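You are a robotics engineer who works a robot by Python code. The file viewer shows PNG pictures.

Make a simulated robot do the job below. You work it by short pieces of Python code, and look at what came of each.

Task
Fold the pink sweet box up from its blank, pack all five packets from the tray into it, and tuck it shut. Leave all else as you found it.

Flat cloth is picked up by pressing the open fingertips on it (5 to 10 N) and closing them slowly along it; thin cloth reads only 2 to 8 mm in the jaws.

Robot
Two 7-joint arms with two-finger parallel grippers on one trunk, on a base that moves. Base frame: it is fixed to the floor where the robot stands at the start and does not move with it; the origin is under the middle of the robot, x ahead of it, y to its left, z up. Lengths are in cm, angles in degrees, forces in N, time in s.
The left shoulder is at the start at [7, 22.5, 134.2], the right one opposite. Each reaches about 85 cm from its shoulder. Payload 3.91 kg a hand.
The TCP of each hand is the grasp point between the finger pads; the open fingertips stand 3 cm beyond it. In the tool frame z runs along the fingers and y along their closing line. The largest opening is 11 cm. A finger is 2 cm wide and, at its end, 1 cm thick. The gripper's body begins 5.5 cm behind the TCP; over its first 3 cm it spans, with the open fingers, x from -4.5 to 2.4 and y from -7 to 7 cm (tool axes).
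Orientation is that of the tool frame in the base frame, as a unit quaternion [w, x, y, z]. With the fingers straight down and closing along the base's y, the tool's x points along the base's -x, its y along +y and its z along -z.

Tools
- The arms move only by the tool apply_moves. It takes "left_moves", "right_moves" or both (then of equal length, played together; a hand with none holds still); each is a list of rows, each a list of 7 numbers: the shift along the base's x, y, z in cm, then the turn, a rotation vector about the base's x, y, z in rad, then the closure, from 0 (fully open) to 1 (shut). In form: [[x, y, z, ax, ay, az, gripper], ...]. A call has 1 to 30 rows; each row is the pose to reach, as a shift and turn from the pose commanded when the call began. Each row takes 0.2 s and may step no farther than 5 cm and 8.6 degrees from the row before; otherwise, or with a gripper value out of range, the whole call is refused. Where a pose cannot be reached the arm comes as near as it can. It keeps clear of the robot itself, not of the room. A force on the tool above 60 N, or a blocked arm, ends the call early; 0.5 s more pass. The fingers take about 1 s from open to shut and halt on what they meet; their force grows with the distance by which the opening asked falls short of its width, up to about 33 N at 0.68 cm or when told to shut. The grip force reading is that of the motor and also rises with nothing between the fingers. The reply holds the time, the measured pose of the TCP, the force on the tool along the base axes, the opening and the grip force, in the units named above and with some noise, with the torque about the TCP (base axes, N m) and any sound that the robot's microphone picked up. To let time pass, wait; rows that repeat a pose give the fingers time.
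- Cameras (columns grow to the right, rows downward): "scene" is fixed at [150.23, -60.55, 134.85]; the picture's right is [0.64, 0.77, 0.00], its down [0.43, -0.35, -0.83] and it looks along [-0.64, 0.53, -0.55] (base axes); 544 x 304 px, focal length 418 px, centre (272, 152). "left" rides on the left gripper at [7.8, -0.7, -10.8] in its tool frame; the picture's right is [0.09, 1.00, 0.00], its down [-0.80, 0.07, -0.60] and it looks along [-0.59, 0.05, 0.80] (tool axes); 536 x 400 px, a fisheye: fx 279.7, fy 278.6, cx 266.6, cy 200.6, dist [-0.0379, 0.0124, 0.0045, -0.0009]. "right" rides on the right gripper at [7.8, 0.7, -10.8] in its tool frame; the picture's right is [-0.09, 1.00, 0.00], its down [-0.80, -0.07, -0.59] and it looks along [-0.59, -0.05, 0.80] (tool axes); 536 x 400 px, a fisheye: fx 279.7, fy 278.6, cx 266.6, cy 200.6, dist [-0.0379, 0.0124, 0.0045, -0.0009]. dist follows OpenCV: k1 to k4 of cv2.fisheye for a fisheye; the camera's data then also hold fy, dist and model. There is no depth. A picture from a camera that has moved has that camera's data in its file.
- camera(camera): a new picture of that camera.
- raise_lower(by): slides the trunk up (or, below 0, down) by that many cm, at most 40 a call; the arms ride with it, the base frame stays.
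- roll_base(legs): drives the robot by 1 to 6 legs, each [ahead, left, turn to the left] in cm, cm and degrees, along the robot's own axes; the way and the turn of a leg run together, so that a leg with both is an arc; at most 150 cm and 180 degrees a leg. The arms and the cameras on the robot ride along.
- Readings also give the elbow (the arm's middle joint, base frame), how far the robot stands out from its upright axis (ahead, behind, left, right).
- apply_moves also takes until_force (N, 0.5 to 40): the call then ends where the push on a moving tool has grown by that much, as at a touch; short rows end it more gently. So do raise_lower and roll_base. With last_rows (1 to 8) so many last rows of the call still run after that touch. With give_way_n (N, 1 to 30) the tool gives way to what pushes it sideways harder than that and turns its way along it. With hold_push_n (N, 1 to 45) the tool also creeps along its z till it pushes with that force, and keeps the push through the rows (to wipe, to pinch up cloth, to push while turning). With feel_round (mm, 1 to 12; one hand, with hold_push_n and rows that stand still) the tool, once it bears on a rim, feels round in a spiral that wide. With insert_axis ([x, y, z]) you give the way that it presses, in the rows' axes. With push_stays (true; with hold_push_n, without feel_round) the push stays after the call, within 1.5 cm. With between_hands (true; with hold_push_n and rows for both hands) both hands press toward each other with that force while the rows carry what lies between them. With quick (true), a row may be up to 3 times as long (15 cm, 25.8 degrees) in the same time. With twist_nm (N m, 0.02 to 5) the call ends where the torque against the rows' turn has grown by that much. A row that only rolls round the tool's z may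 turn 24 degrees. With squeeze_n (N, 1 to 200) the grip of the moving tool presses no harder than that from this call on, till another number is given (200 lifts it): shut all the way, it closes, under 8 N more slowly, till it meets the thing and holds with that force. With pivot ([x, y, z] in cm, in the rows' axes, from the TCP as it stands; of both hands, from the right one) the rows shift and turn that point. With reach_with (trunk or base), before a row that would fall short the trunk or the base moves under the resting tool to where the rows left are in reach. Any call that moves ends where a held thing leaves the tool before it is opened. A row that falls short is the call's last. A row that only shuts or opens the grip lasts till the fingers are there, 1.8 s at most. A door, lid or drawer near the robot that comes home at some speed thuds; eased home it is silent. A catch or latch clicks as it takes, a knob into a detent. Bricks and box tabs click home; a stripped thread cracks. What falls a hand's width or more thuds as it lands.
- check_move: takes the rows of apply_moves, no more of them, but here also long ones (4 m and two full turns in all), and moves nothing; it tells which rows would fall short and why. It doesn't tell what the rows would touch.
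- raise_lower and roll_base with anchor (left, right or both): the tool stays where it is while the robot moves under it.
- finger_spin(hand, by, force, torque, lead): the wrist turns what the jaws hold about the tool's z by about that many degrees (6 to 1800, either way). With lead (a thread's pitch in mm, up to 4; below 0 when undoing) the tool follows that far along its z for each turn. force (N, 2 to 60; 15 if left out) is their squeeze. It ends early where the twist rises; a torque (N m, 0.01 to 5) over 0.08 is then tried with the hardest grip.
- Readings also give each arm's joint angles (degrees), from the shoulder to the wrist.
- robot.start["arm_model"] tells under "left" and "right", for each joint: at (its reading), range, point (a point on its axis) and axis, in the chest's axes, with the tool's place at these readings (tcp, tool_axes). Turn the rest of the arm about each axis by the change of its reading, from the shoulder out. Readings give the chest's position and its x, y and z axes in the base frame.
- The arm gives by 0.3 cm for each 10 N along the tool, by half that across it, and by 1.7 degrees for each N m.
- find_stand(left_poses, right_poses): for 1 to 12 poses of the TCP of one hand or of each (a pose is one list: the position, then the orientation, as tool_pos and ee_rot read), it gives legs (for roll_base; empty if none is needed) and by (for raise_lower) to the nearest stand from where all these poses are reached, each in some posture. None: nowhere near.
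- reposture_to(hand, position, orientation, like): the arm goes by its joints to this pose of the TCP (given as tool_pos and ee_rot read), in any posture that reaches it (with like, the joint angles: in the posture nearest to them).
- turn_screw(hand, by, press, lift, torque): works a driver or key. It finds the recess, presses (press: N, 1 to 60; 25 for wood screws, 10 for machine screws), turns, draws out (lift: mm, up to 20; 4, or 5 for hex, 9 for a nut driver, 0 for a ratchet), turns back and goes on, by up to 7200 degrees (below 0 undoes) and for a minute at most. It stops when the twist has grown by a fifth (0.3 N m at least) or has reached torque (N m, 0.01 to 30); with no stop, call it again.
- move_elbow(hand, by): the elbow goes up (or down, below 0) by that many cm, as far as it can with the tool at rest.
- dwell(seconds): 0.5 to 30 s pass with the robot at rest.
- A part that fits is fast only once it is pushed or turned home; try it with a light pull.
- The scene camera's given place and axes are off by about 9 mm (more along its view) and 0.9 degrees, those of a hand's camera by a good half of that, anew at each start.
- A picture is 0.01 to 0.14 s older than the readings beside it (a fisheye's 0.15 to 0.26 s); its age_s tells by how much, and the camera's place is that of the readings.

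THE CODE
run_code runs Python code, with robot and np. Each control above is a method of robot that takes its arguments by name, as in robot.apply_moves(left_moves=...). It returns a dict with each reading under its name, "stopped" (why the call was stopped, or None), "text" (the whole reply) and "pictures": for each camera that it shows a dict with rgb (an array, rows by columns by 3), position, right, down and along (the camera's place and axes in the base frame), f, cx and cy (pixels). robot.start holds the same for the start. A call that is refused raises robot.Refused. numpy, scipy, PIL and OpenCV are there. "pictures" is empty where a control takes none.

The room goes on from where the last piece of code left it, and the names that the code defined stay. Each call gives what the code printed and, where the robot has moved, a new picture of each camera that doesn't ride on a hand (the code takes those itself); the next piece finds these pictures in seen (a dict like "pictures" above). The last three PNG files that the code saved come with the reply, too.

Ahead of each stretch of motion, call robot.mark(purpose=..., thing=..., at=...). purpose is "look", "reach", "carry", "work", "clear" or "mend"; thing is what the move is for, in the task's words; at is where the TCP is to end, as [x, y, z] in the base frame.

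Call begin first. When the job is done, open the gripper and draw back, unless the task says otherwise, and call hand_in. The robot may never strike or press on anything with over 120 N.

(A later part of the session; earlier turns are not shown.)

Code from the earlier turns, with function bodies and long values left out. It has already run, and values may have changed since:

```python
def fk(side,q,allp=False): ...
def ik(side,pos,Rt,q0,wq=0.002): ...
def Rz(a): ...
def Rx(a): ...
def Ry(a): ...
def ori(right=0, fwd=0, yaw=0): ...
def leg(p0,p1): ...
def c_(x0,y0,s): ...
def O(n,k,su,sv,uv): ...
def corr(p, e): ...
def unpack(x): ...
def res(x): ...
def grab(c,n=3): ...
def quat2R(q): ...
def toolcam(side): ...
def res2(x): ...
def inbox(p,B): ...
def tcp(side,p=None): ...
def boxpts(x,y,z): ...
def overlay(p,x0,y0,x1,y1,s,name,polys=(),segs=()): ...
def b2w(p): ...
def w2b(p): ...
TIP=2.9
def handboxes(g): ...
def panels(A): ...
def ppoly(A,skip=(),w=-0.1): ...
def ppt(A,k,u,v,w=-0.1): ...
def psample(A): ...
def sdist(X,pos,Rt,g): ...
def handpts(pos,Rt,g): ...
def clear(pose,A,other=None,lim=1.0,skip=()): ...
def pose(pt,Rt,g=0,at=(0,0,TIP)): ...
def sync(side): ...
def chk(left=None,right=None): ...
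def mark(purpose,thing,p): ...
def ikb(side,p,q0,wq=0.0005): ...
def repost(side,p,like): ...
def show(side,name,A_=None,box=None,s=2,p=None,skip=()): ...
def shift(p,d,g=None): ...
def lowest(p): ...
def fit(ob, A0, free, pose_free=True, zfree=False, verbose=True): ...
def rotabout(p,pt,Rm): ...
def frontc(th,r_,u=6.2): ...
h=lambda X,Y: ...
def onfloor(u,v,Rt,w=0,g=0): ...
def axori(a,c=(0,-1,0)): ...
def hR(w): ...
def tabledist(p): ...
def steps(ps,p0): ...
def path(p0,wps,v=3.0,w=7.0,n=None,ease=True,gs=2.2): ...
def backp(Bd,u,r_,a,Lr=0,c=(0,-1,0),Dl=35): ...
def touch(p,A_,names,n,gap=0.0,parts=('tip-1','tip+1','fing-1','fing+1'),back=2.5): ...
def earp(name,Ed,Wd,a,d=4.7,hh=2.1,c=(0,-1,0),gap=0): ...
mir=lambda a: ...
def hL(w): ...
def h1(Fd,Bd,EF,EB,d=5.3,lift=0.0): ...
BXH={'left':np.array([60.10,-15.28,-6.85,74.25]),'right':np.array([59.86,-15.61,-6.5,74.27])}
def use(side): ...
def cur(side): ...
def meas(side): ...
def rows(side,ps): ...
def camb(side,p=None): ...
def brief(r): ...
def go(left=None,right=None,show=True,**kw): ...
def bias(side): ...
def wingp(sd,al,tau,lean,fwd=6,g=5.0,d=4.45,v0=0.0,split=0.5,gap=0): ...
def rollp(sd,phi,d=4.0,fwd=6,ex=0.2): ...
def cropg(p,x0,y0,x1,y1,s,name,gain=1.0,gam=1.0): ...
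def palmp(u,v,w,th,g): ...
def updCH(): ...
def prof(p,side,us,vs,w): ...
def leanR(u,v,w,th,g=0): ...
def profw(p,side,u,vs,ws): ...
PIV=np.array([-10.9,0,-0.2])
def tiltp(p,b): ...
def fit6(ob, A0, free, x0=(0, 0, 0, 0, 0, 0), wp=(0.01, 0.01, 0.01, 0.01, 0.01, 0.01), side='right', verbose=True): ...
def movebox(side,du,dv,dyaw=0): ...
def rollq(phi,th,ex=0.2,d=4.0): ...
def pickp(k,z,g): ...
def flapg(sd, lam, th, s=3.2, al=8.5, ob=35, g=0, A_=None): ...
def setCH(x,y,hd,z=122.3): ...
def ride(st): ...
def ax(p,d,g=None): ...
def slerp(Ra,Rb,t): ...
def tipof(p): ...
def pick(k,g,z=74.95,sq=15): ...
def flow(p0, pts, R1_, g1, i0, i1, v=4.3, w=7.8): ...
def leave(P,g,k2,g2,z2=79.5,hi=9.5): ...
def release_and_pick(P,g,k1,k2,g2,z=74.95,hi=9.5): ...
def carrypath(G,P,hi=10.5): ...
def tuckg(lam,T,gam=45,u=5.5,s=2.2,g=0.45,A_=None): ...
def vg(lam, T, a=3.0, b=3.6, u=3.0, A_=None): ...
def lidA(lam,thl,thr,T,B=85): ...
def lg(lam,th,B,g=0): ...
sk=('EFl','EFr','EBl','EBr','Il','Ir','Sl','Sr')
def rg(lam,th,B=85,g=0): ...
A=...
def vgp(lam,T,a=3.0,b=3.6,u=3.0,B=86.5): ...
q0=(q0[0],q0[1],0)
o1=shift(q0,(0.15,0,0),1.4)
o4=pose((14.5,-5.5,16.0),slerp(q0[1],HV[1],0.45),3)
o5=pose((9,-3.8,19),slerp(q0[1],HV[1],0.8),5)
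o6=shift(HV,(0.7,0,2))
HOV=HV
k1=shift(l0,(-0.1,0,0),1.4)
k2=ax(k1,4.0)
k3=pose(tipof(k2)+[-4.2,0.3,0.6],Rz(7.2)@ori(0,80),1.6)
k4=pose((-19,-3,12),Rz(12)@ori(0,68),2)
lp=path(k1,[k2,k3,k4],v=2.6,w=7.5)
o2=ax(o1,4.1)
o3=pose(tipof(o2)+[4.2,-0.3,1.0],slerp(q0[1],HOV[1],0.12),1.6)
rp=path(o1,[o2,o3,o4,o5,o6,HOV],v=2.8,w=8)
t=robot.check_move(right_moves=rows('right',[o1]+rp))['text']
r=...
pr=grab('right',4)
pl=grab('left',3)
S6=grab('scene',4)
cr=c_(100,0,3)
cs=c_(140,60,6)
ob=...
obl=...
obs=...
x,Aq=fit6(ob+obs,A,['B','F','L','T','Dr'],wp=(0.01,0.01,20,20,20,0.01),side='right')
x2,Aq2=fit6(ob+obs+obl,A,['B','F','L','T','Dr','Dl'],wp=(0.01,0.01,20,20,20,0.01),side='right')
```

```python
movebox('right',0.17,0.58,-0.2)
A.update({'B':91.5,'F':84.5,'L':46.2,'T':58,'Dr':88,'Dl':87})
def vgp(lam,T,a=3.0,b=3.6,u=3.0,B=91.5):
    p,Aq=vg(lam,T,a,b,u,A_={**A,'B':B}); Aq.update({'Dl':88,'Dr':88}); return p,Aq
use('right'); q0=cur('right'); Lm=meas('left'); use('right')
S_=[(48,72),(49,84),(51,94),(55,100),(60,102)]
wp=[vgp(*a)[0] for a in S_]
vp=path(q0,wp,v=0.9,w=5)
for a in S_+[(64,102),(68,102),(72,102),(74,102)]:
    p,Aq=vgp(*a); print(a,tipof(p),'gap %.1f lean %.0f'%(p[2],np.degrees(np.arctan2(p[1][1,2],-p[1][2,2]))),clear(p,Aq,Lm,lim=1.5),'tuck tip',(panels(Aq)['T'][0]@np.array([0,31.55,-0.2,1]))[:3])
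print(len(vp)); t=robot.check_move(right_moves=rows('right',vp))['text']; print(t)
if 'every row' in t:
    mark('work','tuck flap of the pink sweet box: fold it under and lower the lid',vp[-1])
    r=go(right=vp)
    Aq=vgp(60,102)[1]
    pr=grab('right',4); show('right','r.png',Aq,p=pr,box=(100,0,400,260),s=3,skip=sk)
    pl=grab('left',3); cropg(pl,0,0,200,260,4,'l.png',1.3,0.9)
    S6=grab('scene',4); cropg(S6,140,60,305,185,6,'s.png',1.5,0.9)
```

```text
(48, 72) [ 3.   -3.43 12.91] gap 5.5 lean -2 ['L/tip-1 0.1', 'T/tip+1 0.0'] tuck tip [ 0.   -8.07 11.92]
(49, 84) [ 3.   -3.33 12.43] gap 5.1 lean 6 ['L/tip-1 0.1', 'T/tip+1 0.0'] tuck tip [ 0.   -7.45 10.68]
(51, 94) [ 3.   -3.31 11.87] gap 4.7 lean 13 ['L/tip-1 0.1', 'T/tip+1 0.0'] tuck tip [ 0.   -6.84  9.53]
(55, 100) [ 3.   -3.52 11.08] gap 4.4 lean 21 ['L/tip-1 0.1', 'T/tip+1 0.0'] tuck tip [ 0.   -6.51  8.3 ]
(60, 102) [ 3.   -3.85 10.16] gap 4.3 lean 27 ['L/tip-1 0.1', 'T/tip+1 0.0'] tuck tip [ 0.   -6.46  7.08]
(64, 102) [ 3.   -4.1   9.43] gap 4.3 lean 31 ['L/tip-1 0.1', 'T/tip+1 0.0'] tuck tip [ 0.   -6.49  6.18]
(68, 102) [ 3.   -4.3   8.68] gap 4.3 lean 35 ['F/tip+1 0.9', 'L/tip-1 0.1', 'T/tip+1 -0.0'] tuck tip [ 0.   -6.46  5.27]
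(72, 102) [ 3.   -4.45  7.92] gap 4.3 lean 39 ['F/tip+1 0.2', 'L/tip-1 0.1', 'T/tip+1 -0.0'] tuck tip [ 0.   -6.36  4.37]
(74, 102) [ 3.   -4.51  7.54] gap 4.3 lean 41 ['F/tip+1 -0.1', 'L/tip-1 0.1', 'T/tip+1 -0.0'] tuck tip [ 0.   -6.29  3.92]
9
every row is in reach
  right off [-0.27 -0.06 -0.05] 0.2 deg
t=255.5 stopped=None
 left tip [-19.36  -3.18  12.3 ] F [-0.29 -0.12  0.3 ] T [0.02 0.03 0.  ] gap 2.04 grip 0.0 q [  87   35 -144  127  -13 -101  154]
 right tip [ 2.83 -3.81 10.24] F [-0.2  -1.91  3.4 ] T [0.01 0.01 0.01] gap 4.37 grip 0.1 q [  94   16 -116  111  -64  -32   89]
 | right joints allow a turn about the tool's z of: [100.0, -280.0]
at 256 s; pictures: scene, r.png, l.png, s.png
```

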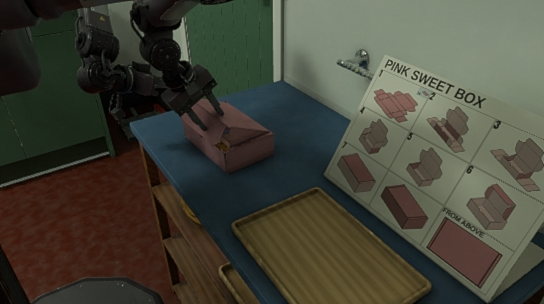

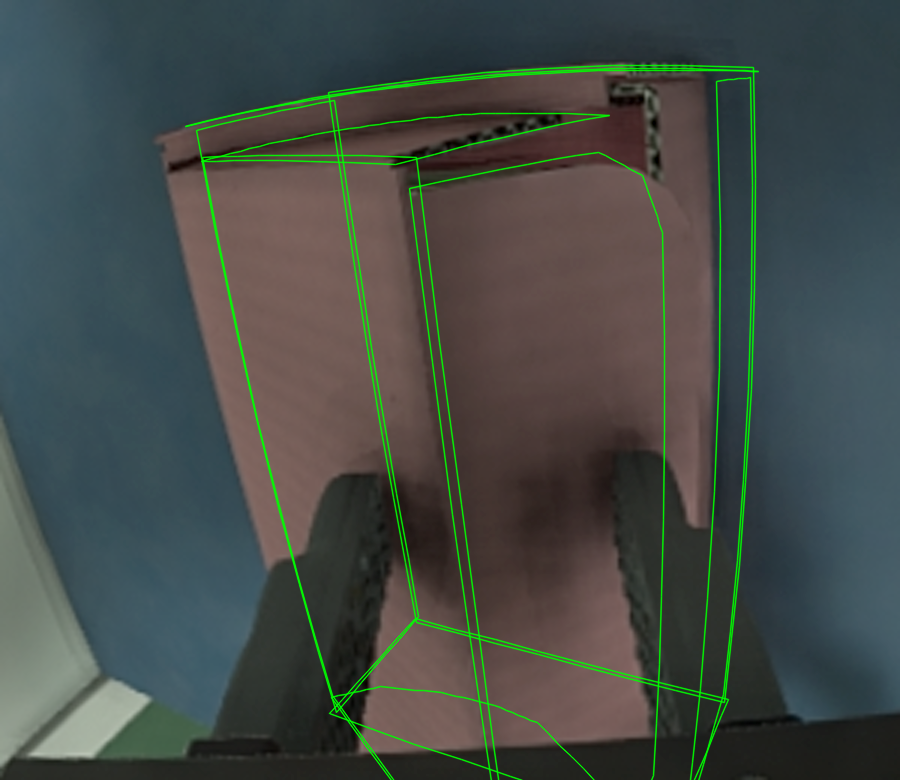

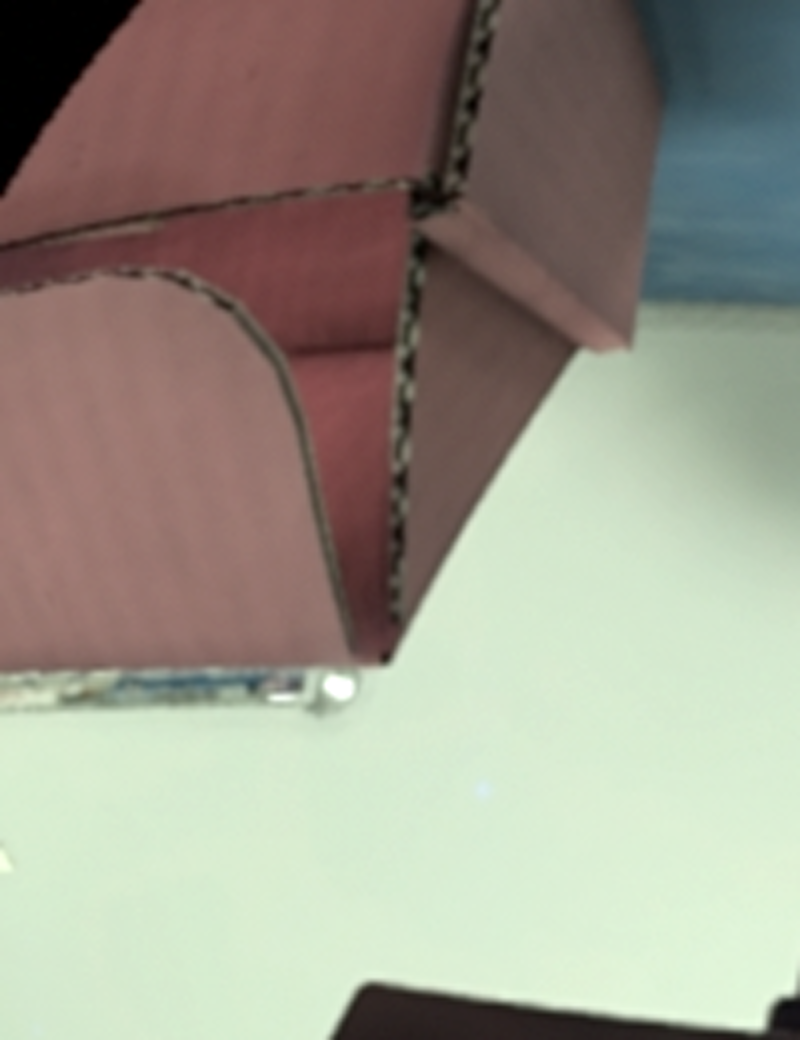

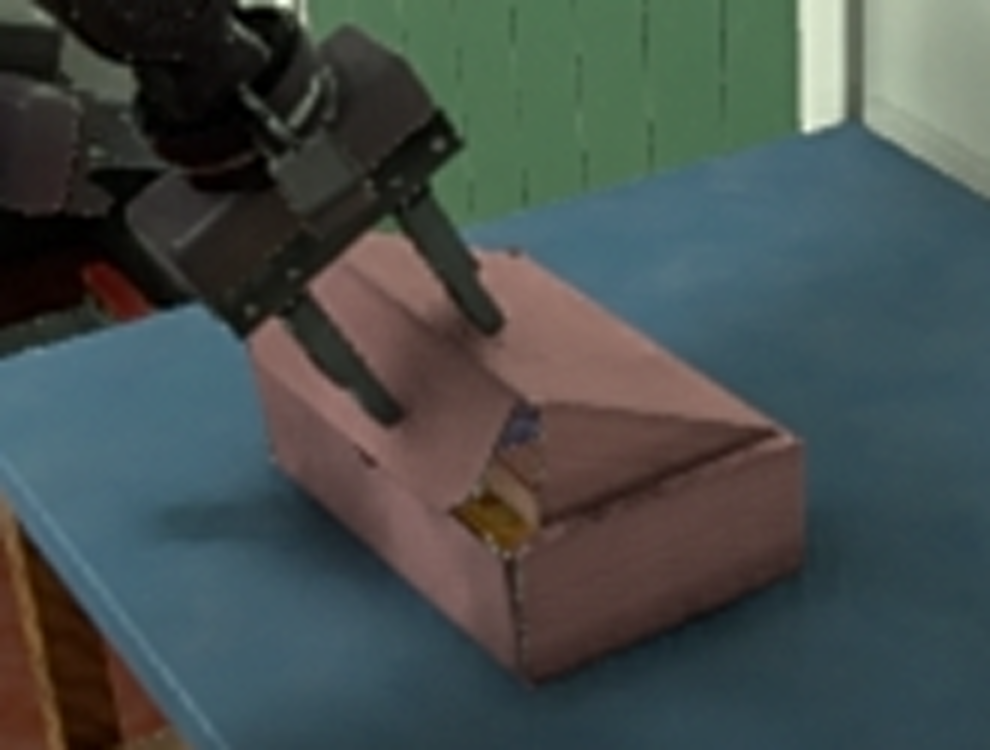

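```python
cl=c_(0,0,4)
ob=[('right',pr,'Or',17.1,6.8,cr(157,138),-0.2),('right',pr,'F',10.5,-12.95,cr(652,92),-0.1),('right',pr,'L',9.7,12.95,cr(168,172),-0.2),('right',pr,'L',9.7,25.75,cr(398,165),-0.1),('right',pr,'Dr',15.1,23.36,cr(560,120),-0.1)]
obl=[('left',pl,'Ol',-17.1,-6.8,cl(462,203),-0.2),('left',pl,'Ol',-17.1,6.8,cl(633,348),-0.2),('left',pl,'Ol',-10.8,6.8,cl(665,100),-0.2),('left',pl,'L',-9.7,25.75,cl(388,662),-0.2),('left',pl,'F',-10.5,-12.95,cl(412,183),-0.1)]
obs=[('scene',S6,'Or',10.8,-6.8,cs(532,688),-0.2),('scene',S6,'Or',10.8,6.8,cs(805,565),-0.2),('scene',S6,'Or',17.1,-6.8,cs(520,553),-0.2),('scene',S6,'Or',17.1,6.8,cs(803,442),-0.2),('scene',S6,'L',9.7,25.75,cs(535,403),-0.2),('scene',S6,'Ol',-10.8,-6.8,cs(270,457),-0.2)]
x,Aq=fit6(ob+obs,{**A,'L':60,'T':85},['B','F','L'],wp=(0.01,0.01,20,20,20,0.01),side='right'); c=PIV+Rz(x[5])@(-PIV)+x[:3]; print(c)
movebox('right',c[0],c[1],x[5]); A.update(Aq)
x2,Aq2=fit6(obl,A,[],wp=(0.01,0.01,1,20,20,0.05),side='left'); c2=PIV+Rz(x2[5])@(-PIV)+x2[:3]; print(c2); movebox('left',c2[0],c2[1],x2[5]); print(BXH)
for T in(75,82,89,96):
    Aq={**A,'T':T}; print(T,(panels(Aq)['T'][0]@np.array([0,31.55,-0.2,1]))[:3],clear(shift(meas('right'),(0,0,0),4.37),Aq,lim=1.5))
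print((panels(A)['F'][0]@np.array([0,-12.95,0,1]))[:3])
def multi(side,p,box,s,name,Ts):
    pb=camb(side,p); overlay(pb,*box,s,name,polys=[ppoly({**A,'T':T},(),0)['T'] for T in Ts]+[ppoly(A,(),0)[k] for k in('F','L')])
multi('right',pr,(200,10,370,200),5,'r.png',[80,90]); multi('left',pl,(0,0,180,200),5,'l.png',[80,90])
```

```text
pose [-0.27  1.4  -0.08 -0.    0.02  0.3 ] {'B': 91.8, 'F': 83.5, 'L': 63.2}
[[-1.3, -0.3], [-0.0, -0.7], [-0.9, 0.9], [-0.1, 0.3], [0.3, -0.5], [-1.0, -0.5], [-0.5, 0.5], [-0.9, -0.1], [-0.3, -0.4], [-1.3, -0.3], [0.5, -0.3]]
[-0.27  1.46 -0.08]
pose [-0.39  1.28  0.33 -0.01  0.    0.72] {}
[[-0.4, -0.8], [-0.0, 1.7], [-0.0, 0.9], [0.3, -0.1], [0.1, -0.1]]
[-0.39  1.42  0.33]
{'left': array([ 70.89, -11.16,  -2.68,  74.25]), 'right': array([ 70.89, -10.75,  -2.85,  74.27])}
75 [ 0.   -8.92  7.2 ] ['L/tip-1 0.3', 'T/tip+1 0.1']
82 [ 0.   -8.36  6.77] ['L/tip-1 0.3', 'T/tip+1 0.5']
89 [ 0.   -7.75  6.41] ['L/tip-1 0.3', 'T/tip+1 0.8']
96 [ 0.   -7.1   6.12] ['L/tip-1 0.3', 'T/tip+1 1.2']
[ 0.   -7.29  6.14]
at 256 s; pictures: r.png, l.png
```

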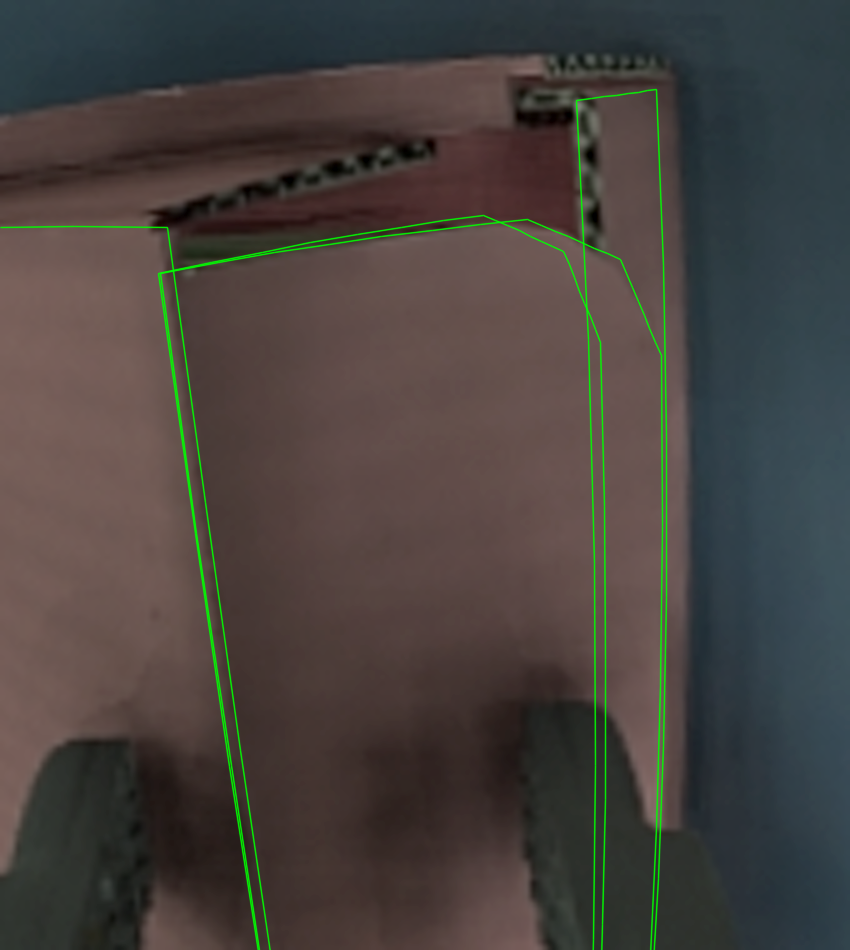

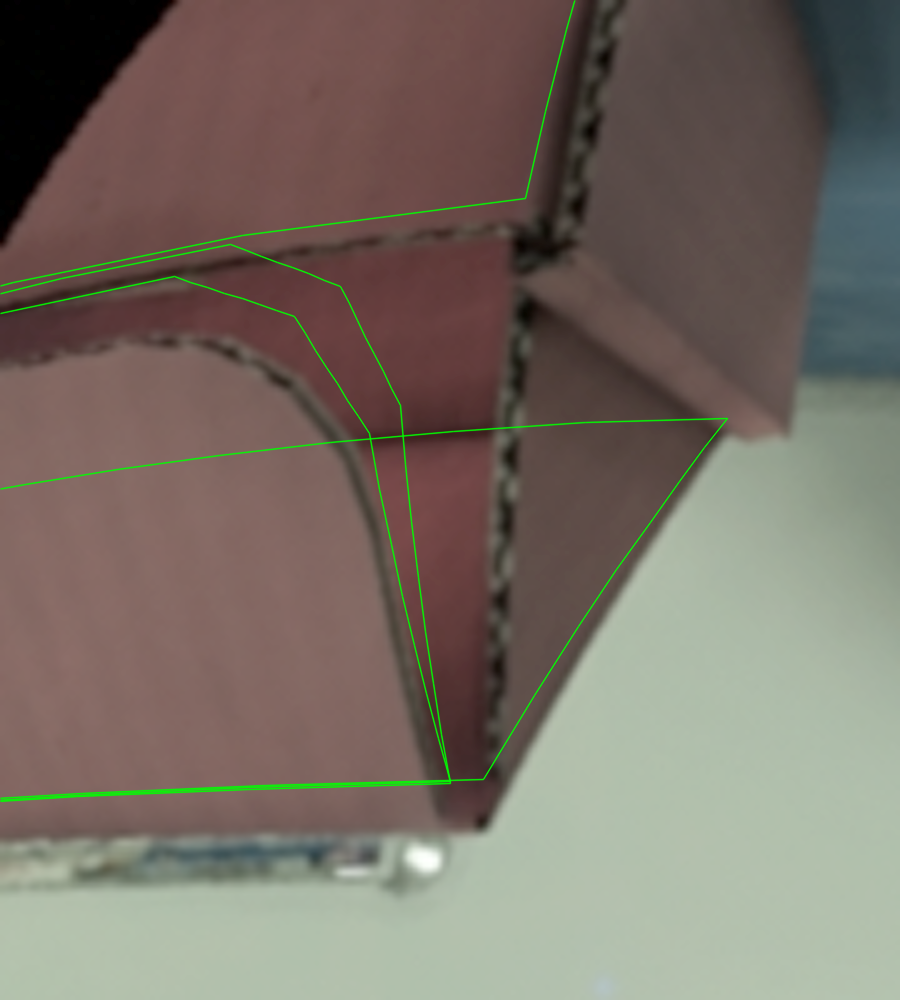

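```python
A['T']=77
use('left'); l0=cur('left'); RH=Ry(-10)@ori(0,0,-90); print(RH)
HD=pose((-11.0,0,6.3+0.12),RH,6.2); HDh=shift(HD,(0,0,1.3))
Rm_=shift(meas('right'),(0,0,0),4.37); use('left')
w1=pose((-18.5,-2.5,12.5),slerp(l0[1],RH,0.45),4); w2=pose((-14,-0.3,11),slerp(l0[1],RH,0.9),6.2)
hp=path(l0,[w1,w2,HDh],v=2.6,w=8)
for p in hp: print(tipof(p),clear(p,A,Rm_,lim=1.0))
print(clear(HD,A,Rm_,lim=1.0))
t=robot.check_move(left_moves=rows('left',hp))['text']; print(t)
```

```text
[[-0.98 -0.    0.17]
 [-0.    1.    0.  ]
 [-0.17 -0.   -0.98]]
[-18.74  -4.09  12.1 ] []
[-18.85  -3.84  12.3 ] []
[-18.88  -3.59  12.47] []
[-18.84  -3.34  12.57] []
[-18.75  -3.07  12.63] []
[-18.63  -2.8   12.61] []
[-18.51  -2.52  12.51] []
[-18.27  -2.2   12.35] []
[-17.81  -1.85  12.16] []
[-17.2   -1.48  11.96] []
[-16.45  -1.12  11.73] []
[-15.58  -0.76  11.48] []
[-14.58  -0.44  11.18] []
[-13.24  -0.19  10.39] []
[-11.64  -0.05   8.48] ['Dl/tip-1 0.7']
[-11.    -0.     7.72] ['L/tip+1 0.3', 'Dl/tip-1 0.2']
['L/tip+1 0.4', 'EFl/tip-1 0.3', 'EBl/tip+1 0.7', 'Ol/tip-1 0.2', 'Sl/tip-1 0.2', 'Il/tip-1 0.2', 'Dl/tip-1 0.1']
left hand would fall short: row 3, 4, 5, 6, 7, 8, 9, 10, 11, 12, 13, 14, 15, 16 (row 3: joint 3, 7 at its end (1 is at the shoulder); short by 0.3 cm and 3.0 degrees; another posture of the arm reaches the last pose; with reach_with the robot looks for a place from which the rows are in reach)
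at 256 s; pictures: scene
```

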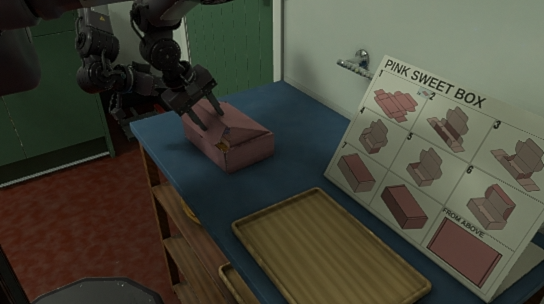

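```python
use('left')
HD=pose((-11.1,0,6.3+0.12),RH,6.2); HDh=shift(HD,(0,0,1.3))
for (f1,z1,y1,p1),(f2,y2,p2) in[((45,8,-5,(-19,-1,12)),(15,-45,(-16,0,11))),((40,5,0,(-18,0,11.5)),(12,-40,(-15.5,0.5,11))),((48,12,-12,(-19,-1,11)),(20,-50,(-16,0,10.5)))]:
    w1=pose(p1,Rz(z1)@ori(0,f1,y1),3.5); w2=pose(p2,ori(-6,f2,y2),5.5); w3=pose((-12.5,0.1,9.3),ori(-10,2,-84),6.2)
    hp=path(l0,[w1,w2,w3,HDh],v=2.6,w=8.2)
    print(len(hp),steps(hp,l0),[c for p in hp for c in clear(p,A,Rm_,lim=0.8)])
    t=robot.check_move(left_moves=rows('left',hp))['text']; print(t)
    if 'every row' in t: break
```

```text
17 (np.float64(1.7337521075974458), np.float64(8.060067082385935)) ['Dl/tip-1 0.8', 'L/tip+1 0.4', 'Dl/tip-1 0.3']
every row is in reach
at 256 s; pictures: scene
```

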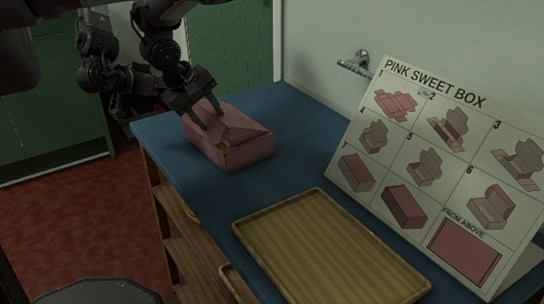

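```python
use('left'); HDh=shift(HD,(-0.3,0,1.3)); hp=path(l0,[w1,w2,w3,HDh],v=2.6,w=8.2)
mark('reach','left wall of the pink sweet box: hold it down',HD)
r=go(left=hp); updCH()
pl=grab('left',4); show('left','l.png',A,p=pl,skip=('EFl','EFr','EBl','EBr','Il','Ir','Sr','Or','Dr','B'))
cropg(pl,100,60,440,300,3,'l2.png',1.4,0.9)
```

```text
left off [-0.19 -0.03  0.09] 0.2 deg
t=260.2 stopped=None
 left tip [-11.71  -0.12   7.92] F [ 0.2  -0.09  0.3 ] T [-0.02 -0.01 -0.02] gap 6.15 grip 0.1 q [ 72  40 -86  93 -74  -8  55]
 right tip [ 3.03 -5.31 10.25] F [ 0.54 -0.77  1.6 ] T [-0.03 -0.    0.  ] gap 4.36 grip 0.5 q [  94   15 -116  111  -64  -32   89]
 | left joints allow a turn about the tool's z of: [250.0, -120.0]
at 260 s; pictures: scene, l.png, l2.png
```

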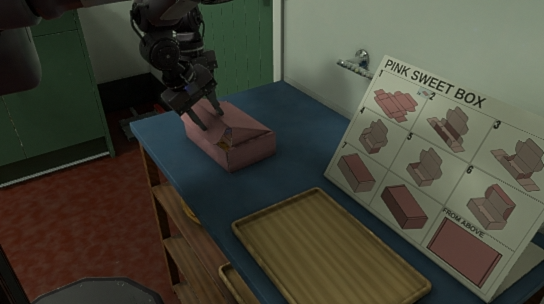

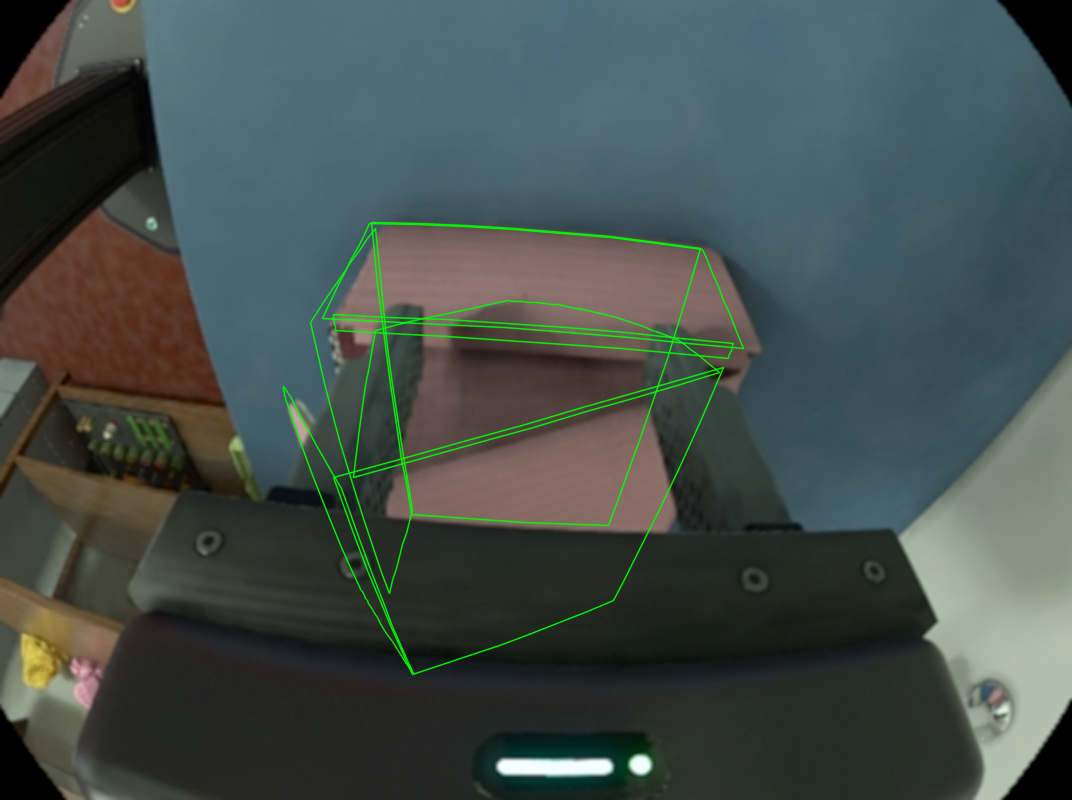

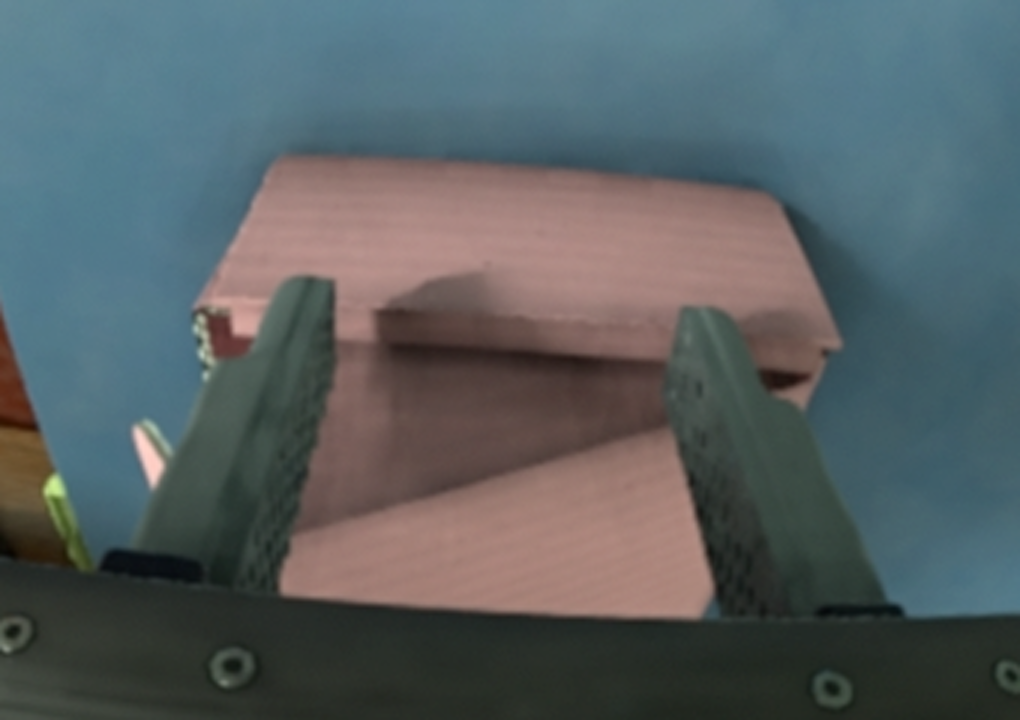

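```python
cl=c_(100,60,3)
obl=[('left',pl,'Ol',-10.8,-6.8,cl(277,158),-0.2),('left',pl,'Ol',-10.8,6.8,cl(775,193),-0.2),('left',pl,'Ol',-17.1,-6.8,cl(194,305),-0.2),('left',pl,'Ol',-17.1,6.8,cl(843,350),-0.2)]
x2,_=fit6(obl,A,[],wp=(0.01,0.01,0.5,20,20,0.05),side='left'); c2=PIV+Rz(x2[5])@(-PIV)+x2[:3]; print(c2)
x3,_=fit6(obl,A,[],wp=(0.01,0.01,20,20,20,0.05),side='left'); c3=PIV+Rz(x3[5])@(-PIV)+x3[:3]; print(c3)
pr=grab('right',4); show('right','r.png',A,p=pr,box=(100,0,400,260),s=3,skip=sk)
S6=grab('scene',4); cropg(S6,140,60,305,185,6,'s.png',1.5,0.9)
```

```text
pose [-0.04  0.48  0.47  0.    0.    0.51] {}
[[-3.5, -0.2], [0.1, 0.7], [0.7, 0.1], [0.1, -0.5]]
[-0.04  0.57  0.47]
pose [0.22 0.62 0.05 0.   0.   0.68] {}
[[-0.3, 0.4], [-0.2, 0.8], [5.4, -0.5], [-0.9, -1.8]]
[0.21 0.75 0.05]
at 260 s; pictures: r.png, s.png
```

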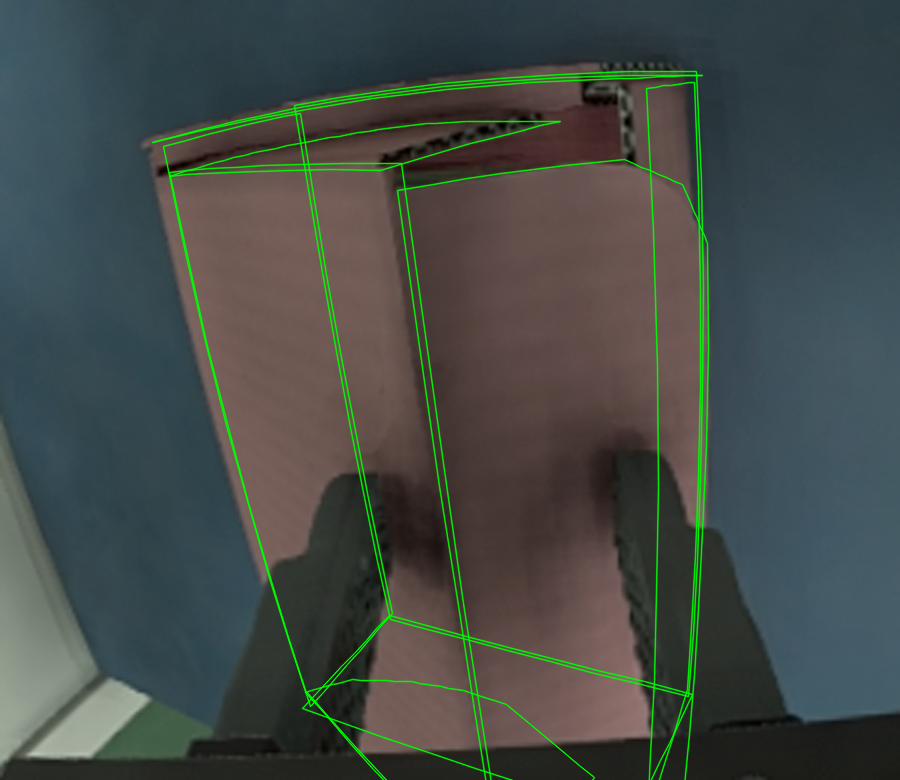

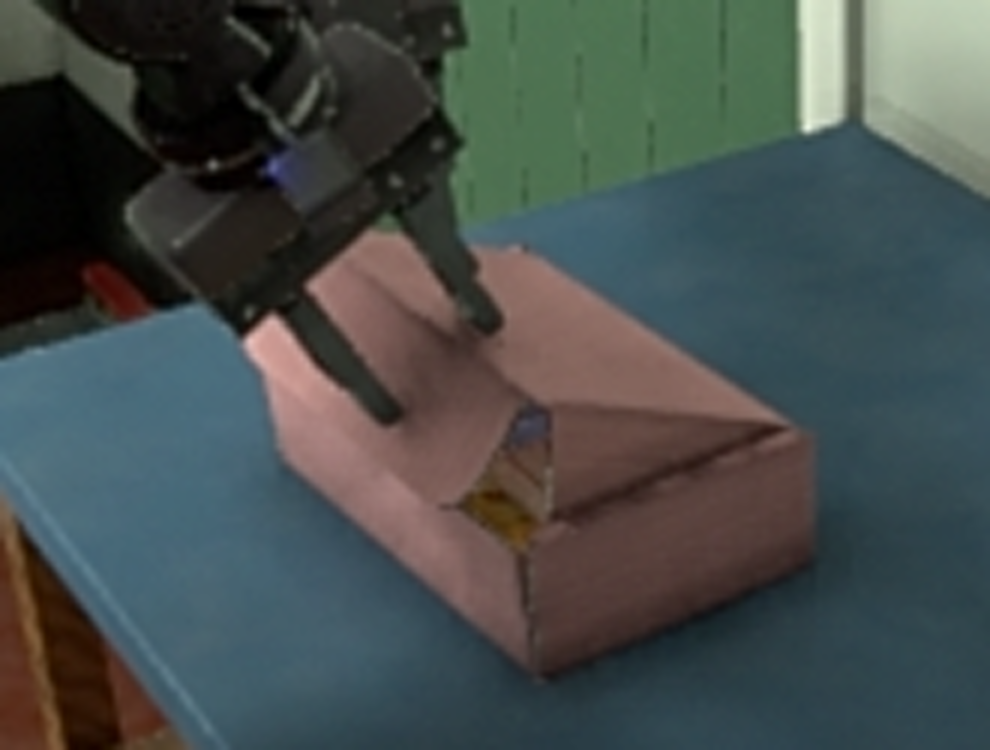

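```python
movebox('left',0.08,0.65,0.5)
use('left'); l0=cur('left')
HD=pose((-10.85,0,6.42),RH,6.2)
hp=[shift(HD,(-0.1,0,0.9)),shift(HD,(0,0,0.4)),shift(HD,(0,0,0)),shift(HD,(0,0,-0.4)),shift(HD,(0,0,-0.8)),shift(HD,(0,0,-0.8))]
mark('work','left wall of the pink sweet box: hold it down',hp[-1])
r=go(left=hp)
if r['stopped']: sync('left'); sync('right')
pl=grab('left',4); cropg(pl,100,60,440,300,3,'l2.png',1.4,0.9)
pr=grab('right',4); cropg(pr,100,0,400,260,3,'r.png',1.6,0.9)
S6=grab('scene',4); cropg(S6,140,60,305,185,6,'s.png',1.5,0.9)
```

```text
left off [-0.09 -0.08  0.81] 0.5 deg
t=261.5 stopped=None
 left tip [-11.12  -0.12   6.36] F [-2.05 -1.28 13.5 ] T [-0.04 -0.07 -0.01] gap 6.12 grip 0.0 q [ 71  38 -87  89 -72  -9  54]
 right tip [ 3.02 -5.24 10.14] F [ 0.57 -1.47  2.  ] T [-0.07  0.03 -0.03] gap 4.31 grip 0.1 q [  94   15 -116  111  -64  -32   89]
 | left joints allow a turn about the tool's z of: [250.0, -120.0]
at 262 s; pictures: scene, l2.png, r.png, s.png
```

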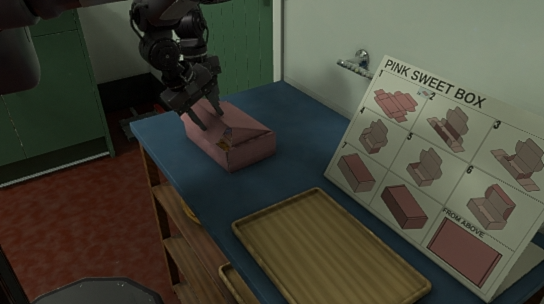

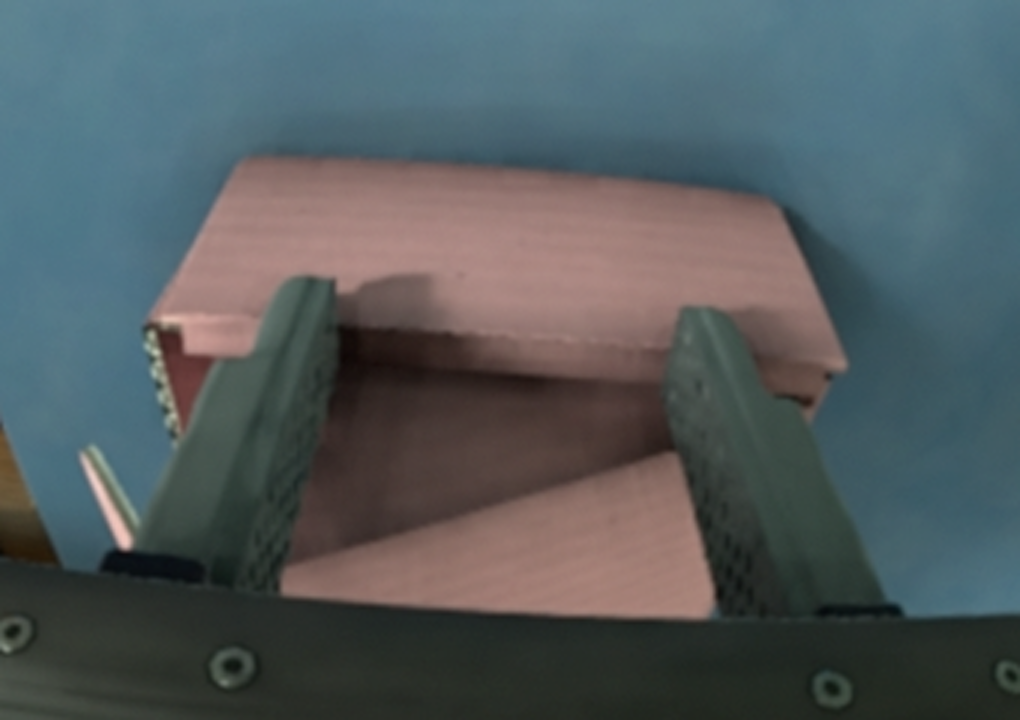

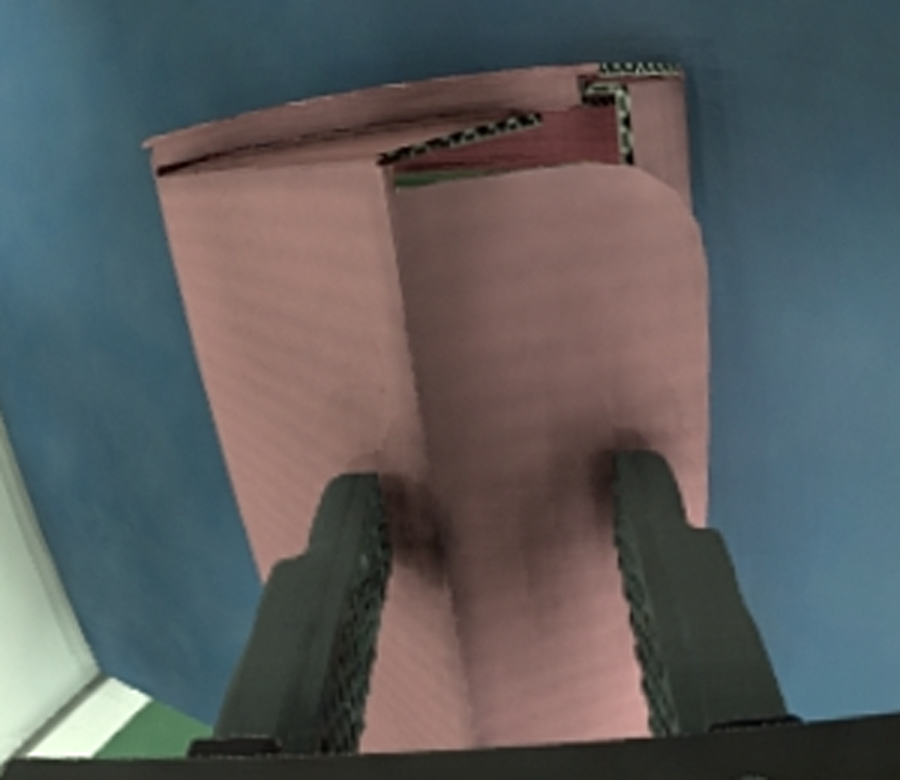

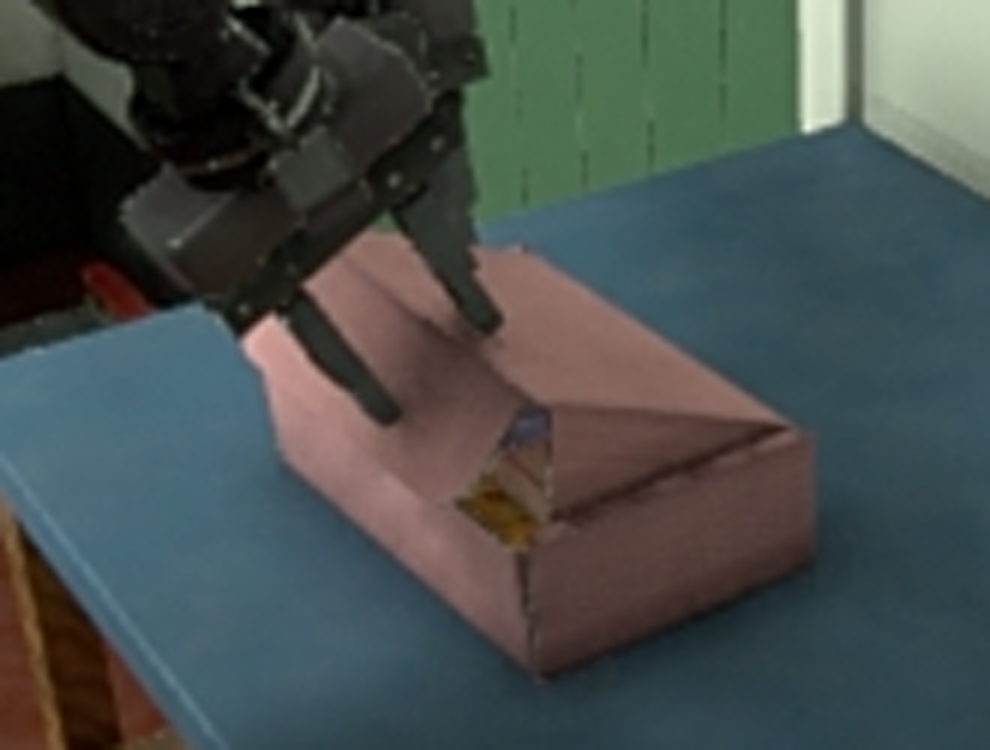

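```python
ob=[('right',pr,'Or',17.1,6.8,cr(143,145),-0.2),('right',pr,'Or',17.1,-6.8,cr(600,66),-0.2),('right',pr,'Or',10.8,-6.8,cr(685,68),-0.2),('right',pr,'F',10.5,-12.95,cr(625,90),-0.1),('right',pr,'L',9.7,12.95,cr(158,175),-0.2),('right',pr,'L',9.7,25.75,cr(383,163),-0.1),('right',pr,'Dr',15.1,23.36,cr(542,120),-0.1),('right',pr,'T',6.3,31.55,cr(708,280),-0.2)]
obs=[('scene',S6,'Or',10.8,-6.8,cs(540,682),-0.2),('scene',S6,'Or',10.8,6.8,cs(815,558),-0.2),('scene',S6,'Or',17.1,-6.8,cs(531,547),-0.2),('scene',S6,'Or',17.1,6.8,cs(815,435),-0.2),('scene',S6,'L',9.7,25.75,cs(540,403),-0.2),('scene',S6,'Ol',-10.8,-6.8,cs(281,452),-0.2)]
x,Aq=fit6(ob+obs,A,['B','F','L','T'],wp=(0.01,0.01,20,20,20,0.01),side='right'); c=PIV+Rz(x[5])@(-PIV)+x[:3]; print(c)
movebox('right',c[0],c[1],x[5]); A.update(Aq)
m=meas('right'); q0=cur('right'); print(q0[0]-m[0],q0[2])
def cpt(p,g): return p[0]+p[1]@np.array([0,g/2,TIP])
C0=cpt(m,4.33); Mi=np.linalg.inv(panels(A)['T'][0]); print(C0,Mi@np.r_[C0,1], 'back finger',np.linalg.inv(panels(A)['L'][0])@np.r_[m[0]+m[1]@np.array([0,-4.33/2,TIP]),1])
for lam,T in[(66,75),(64,85),(62,94),(61,102),(64,102),(68,102),(72,102)]:
    for B in(91.8,86):
        Aq={**A,'B':B,'L':90+lam-B,'T':T}; M=panels(Aq)['T'][0]; print(lam,T,B,'contact',(M@np.array([3,25.75+3.1,-0.2,1]))[1:3],'tip out',(M@np.array([0,31.55,-0.2,1]))[1:3])
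print((panels(A)['F'][0]@np.array([0,-12.95,0,1]))[:3])
```

```text
pose [-0.04  0.21 -0.03  0.    0.01  0.6 ] {'B': 91.6, 'F': 84.1, 'L': 64.4, 'T': 73.5}
[[0.2, -1.1], [-1.0, 0.8], [-0.3, -0.4], [-0.0, -1.2], [-0.9, 1.3], [0.2, -0.3], [0.4, -1.4], [-0.5, 6.7], [-0.7, -0.3], [-1.0, 0.7], [-1.1, 0.1], [-1.1, -0.2], [-0.8, -0.2], [-0.6, 0.1]]
[-0.04  0.32 -0.03]
[0.32 0.1  0.  ] 4.334099738714069
[ 2.86 -7.7   9.17] [ 2.86 29.06 -0.58  1.  ] back finger [ 2.93 24.44 -0.45  1.  ]
66 75 91.8 contact [-7.24  9.03] tip out [-8.94  6.93]
66 75 86 contact [-6.6   9.01] tip out [-8.3   6.92]
64 85 91.8 contact [-6.7   9.17] tip out [-8.09  6.86]
64 85 86 contact [-6.07  9.16] tip out [-7.46  6.85]
62 94 91.8 contact [-6.17  9.38] tip out [-7.27  6.92]
62 94 86 contact [-5.54  9.37] tip out [-6.63  6.91]
61 102 91.8 contact [-5.71  9.44] tip out [-6.5   6.86]
61 102 86 contact [-5.08  9.42] tip out [-5.87  6.84]
64 102 91.8 contact [-5.87  8.79] tip out [-6.52  6.17]
64 102 86 contact [-5.23  8.78] tip out [-5.89  6.16]
68 102 91.8 contact [-6.02  7.93] tip out [-6.49  5.27]
68 102 86 contact [-5.39  7.91] tip out [-5.86  5.26]
72 102 91.8 contact [-6.11  7.05] tip out [-6.4   4.36]
72 102 86 contact [-5.48  7.04] tip out [-5.76  4.35]
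[ 0.   -7.23  6.15]
at 262 s; pictures: none, as the robot has not moved
```

```python
l0=cur('left'); lh=[shift(l0,(0,0,-0.3)),shift(l0,(0,0,-0.55))]
q0=cur('right')
d=[(0,0),(0.15,0.08),(0.5,0.22),(0.9,0.33),(1.3,0.4),(1.7,0.42),(2.05,0.4),(2.25,0.38)]
vp=[shift(q0,(0,a,b)) for a,b in d]
mark('work','tuck flap of the pink sweet box: push it in behind the front wall',vp[-1])
r=go(left=lh,right=vp)
if r['stopped']: sync('left'); sync('right')
pr=grab('right',4); cropg(pr,100,0,400,260,3,'r.png',1.6,0.9)
pl=grab('left',4); cropg(pl,100,60,440,300,3,'l2.png',1.4,0.9)
S6=grab('scene',4); cropg(S6,140,60,305,185,6,'s.png',1.5,0.9)
```

```text
left off [0.02 0.07 1.25] 0.7 deg
  right off [-0.29 -0.52  0.05] 0.4 deg
t=263.4 stopped=None
 left tip [-11.07  -0.11   6.33] F [-2.92 -2.21 24.7 ] T [-0.14 -0.2   0.06] gap 6.12 grip 0.1 q [ 70  38 -87  88 -72  -9  53]
 right tip [ 2.98 -3.75 10.63] F [-1.25 -3.85  1.9 ] T [-0.17  0.07 -0.02] gap 4.37 grip 1.3 q [  95   16 -116  108  -62  -30   84]
 | left joints allow a turn about the tool's z of: [250.0, -120.0]
 | right joints allow a turn about the tool's z of: [100.0, -280.0]
at 263 s; pictures: scene, r.png, l2.png, s.png
```

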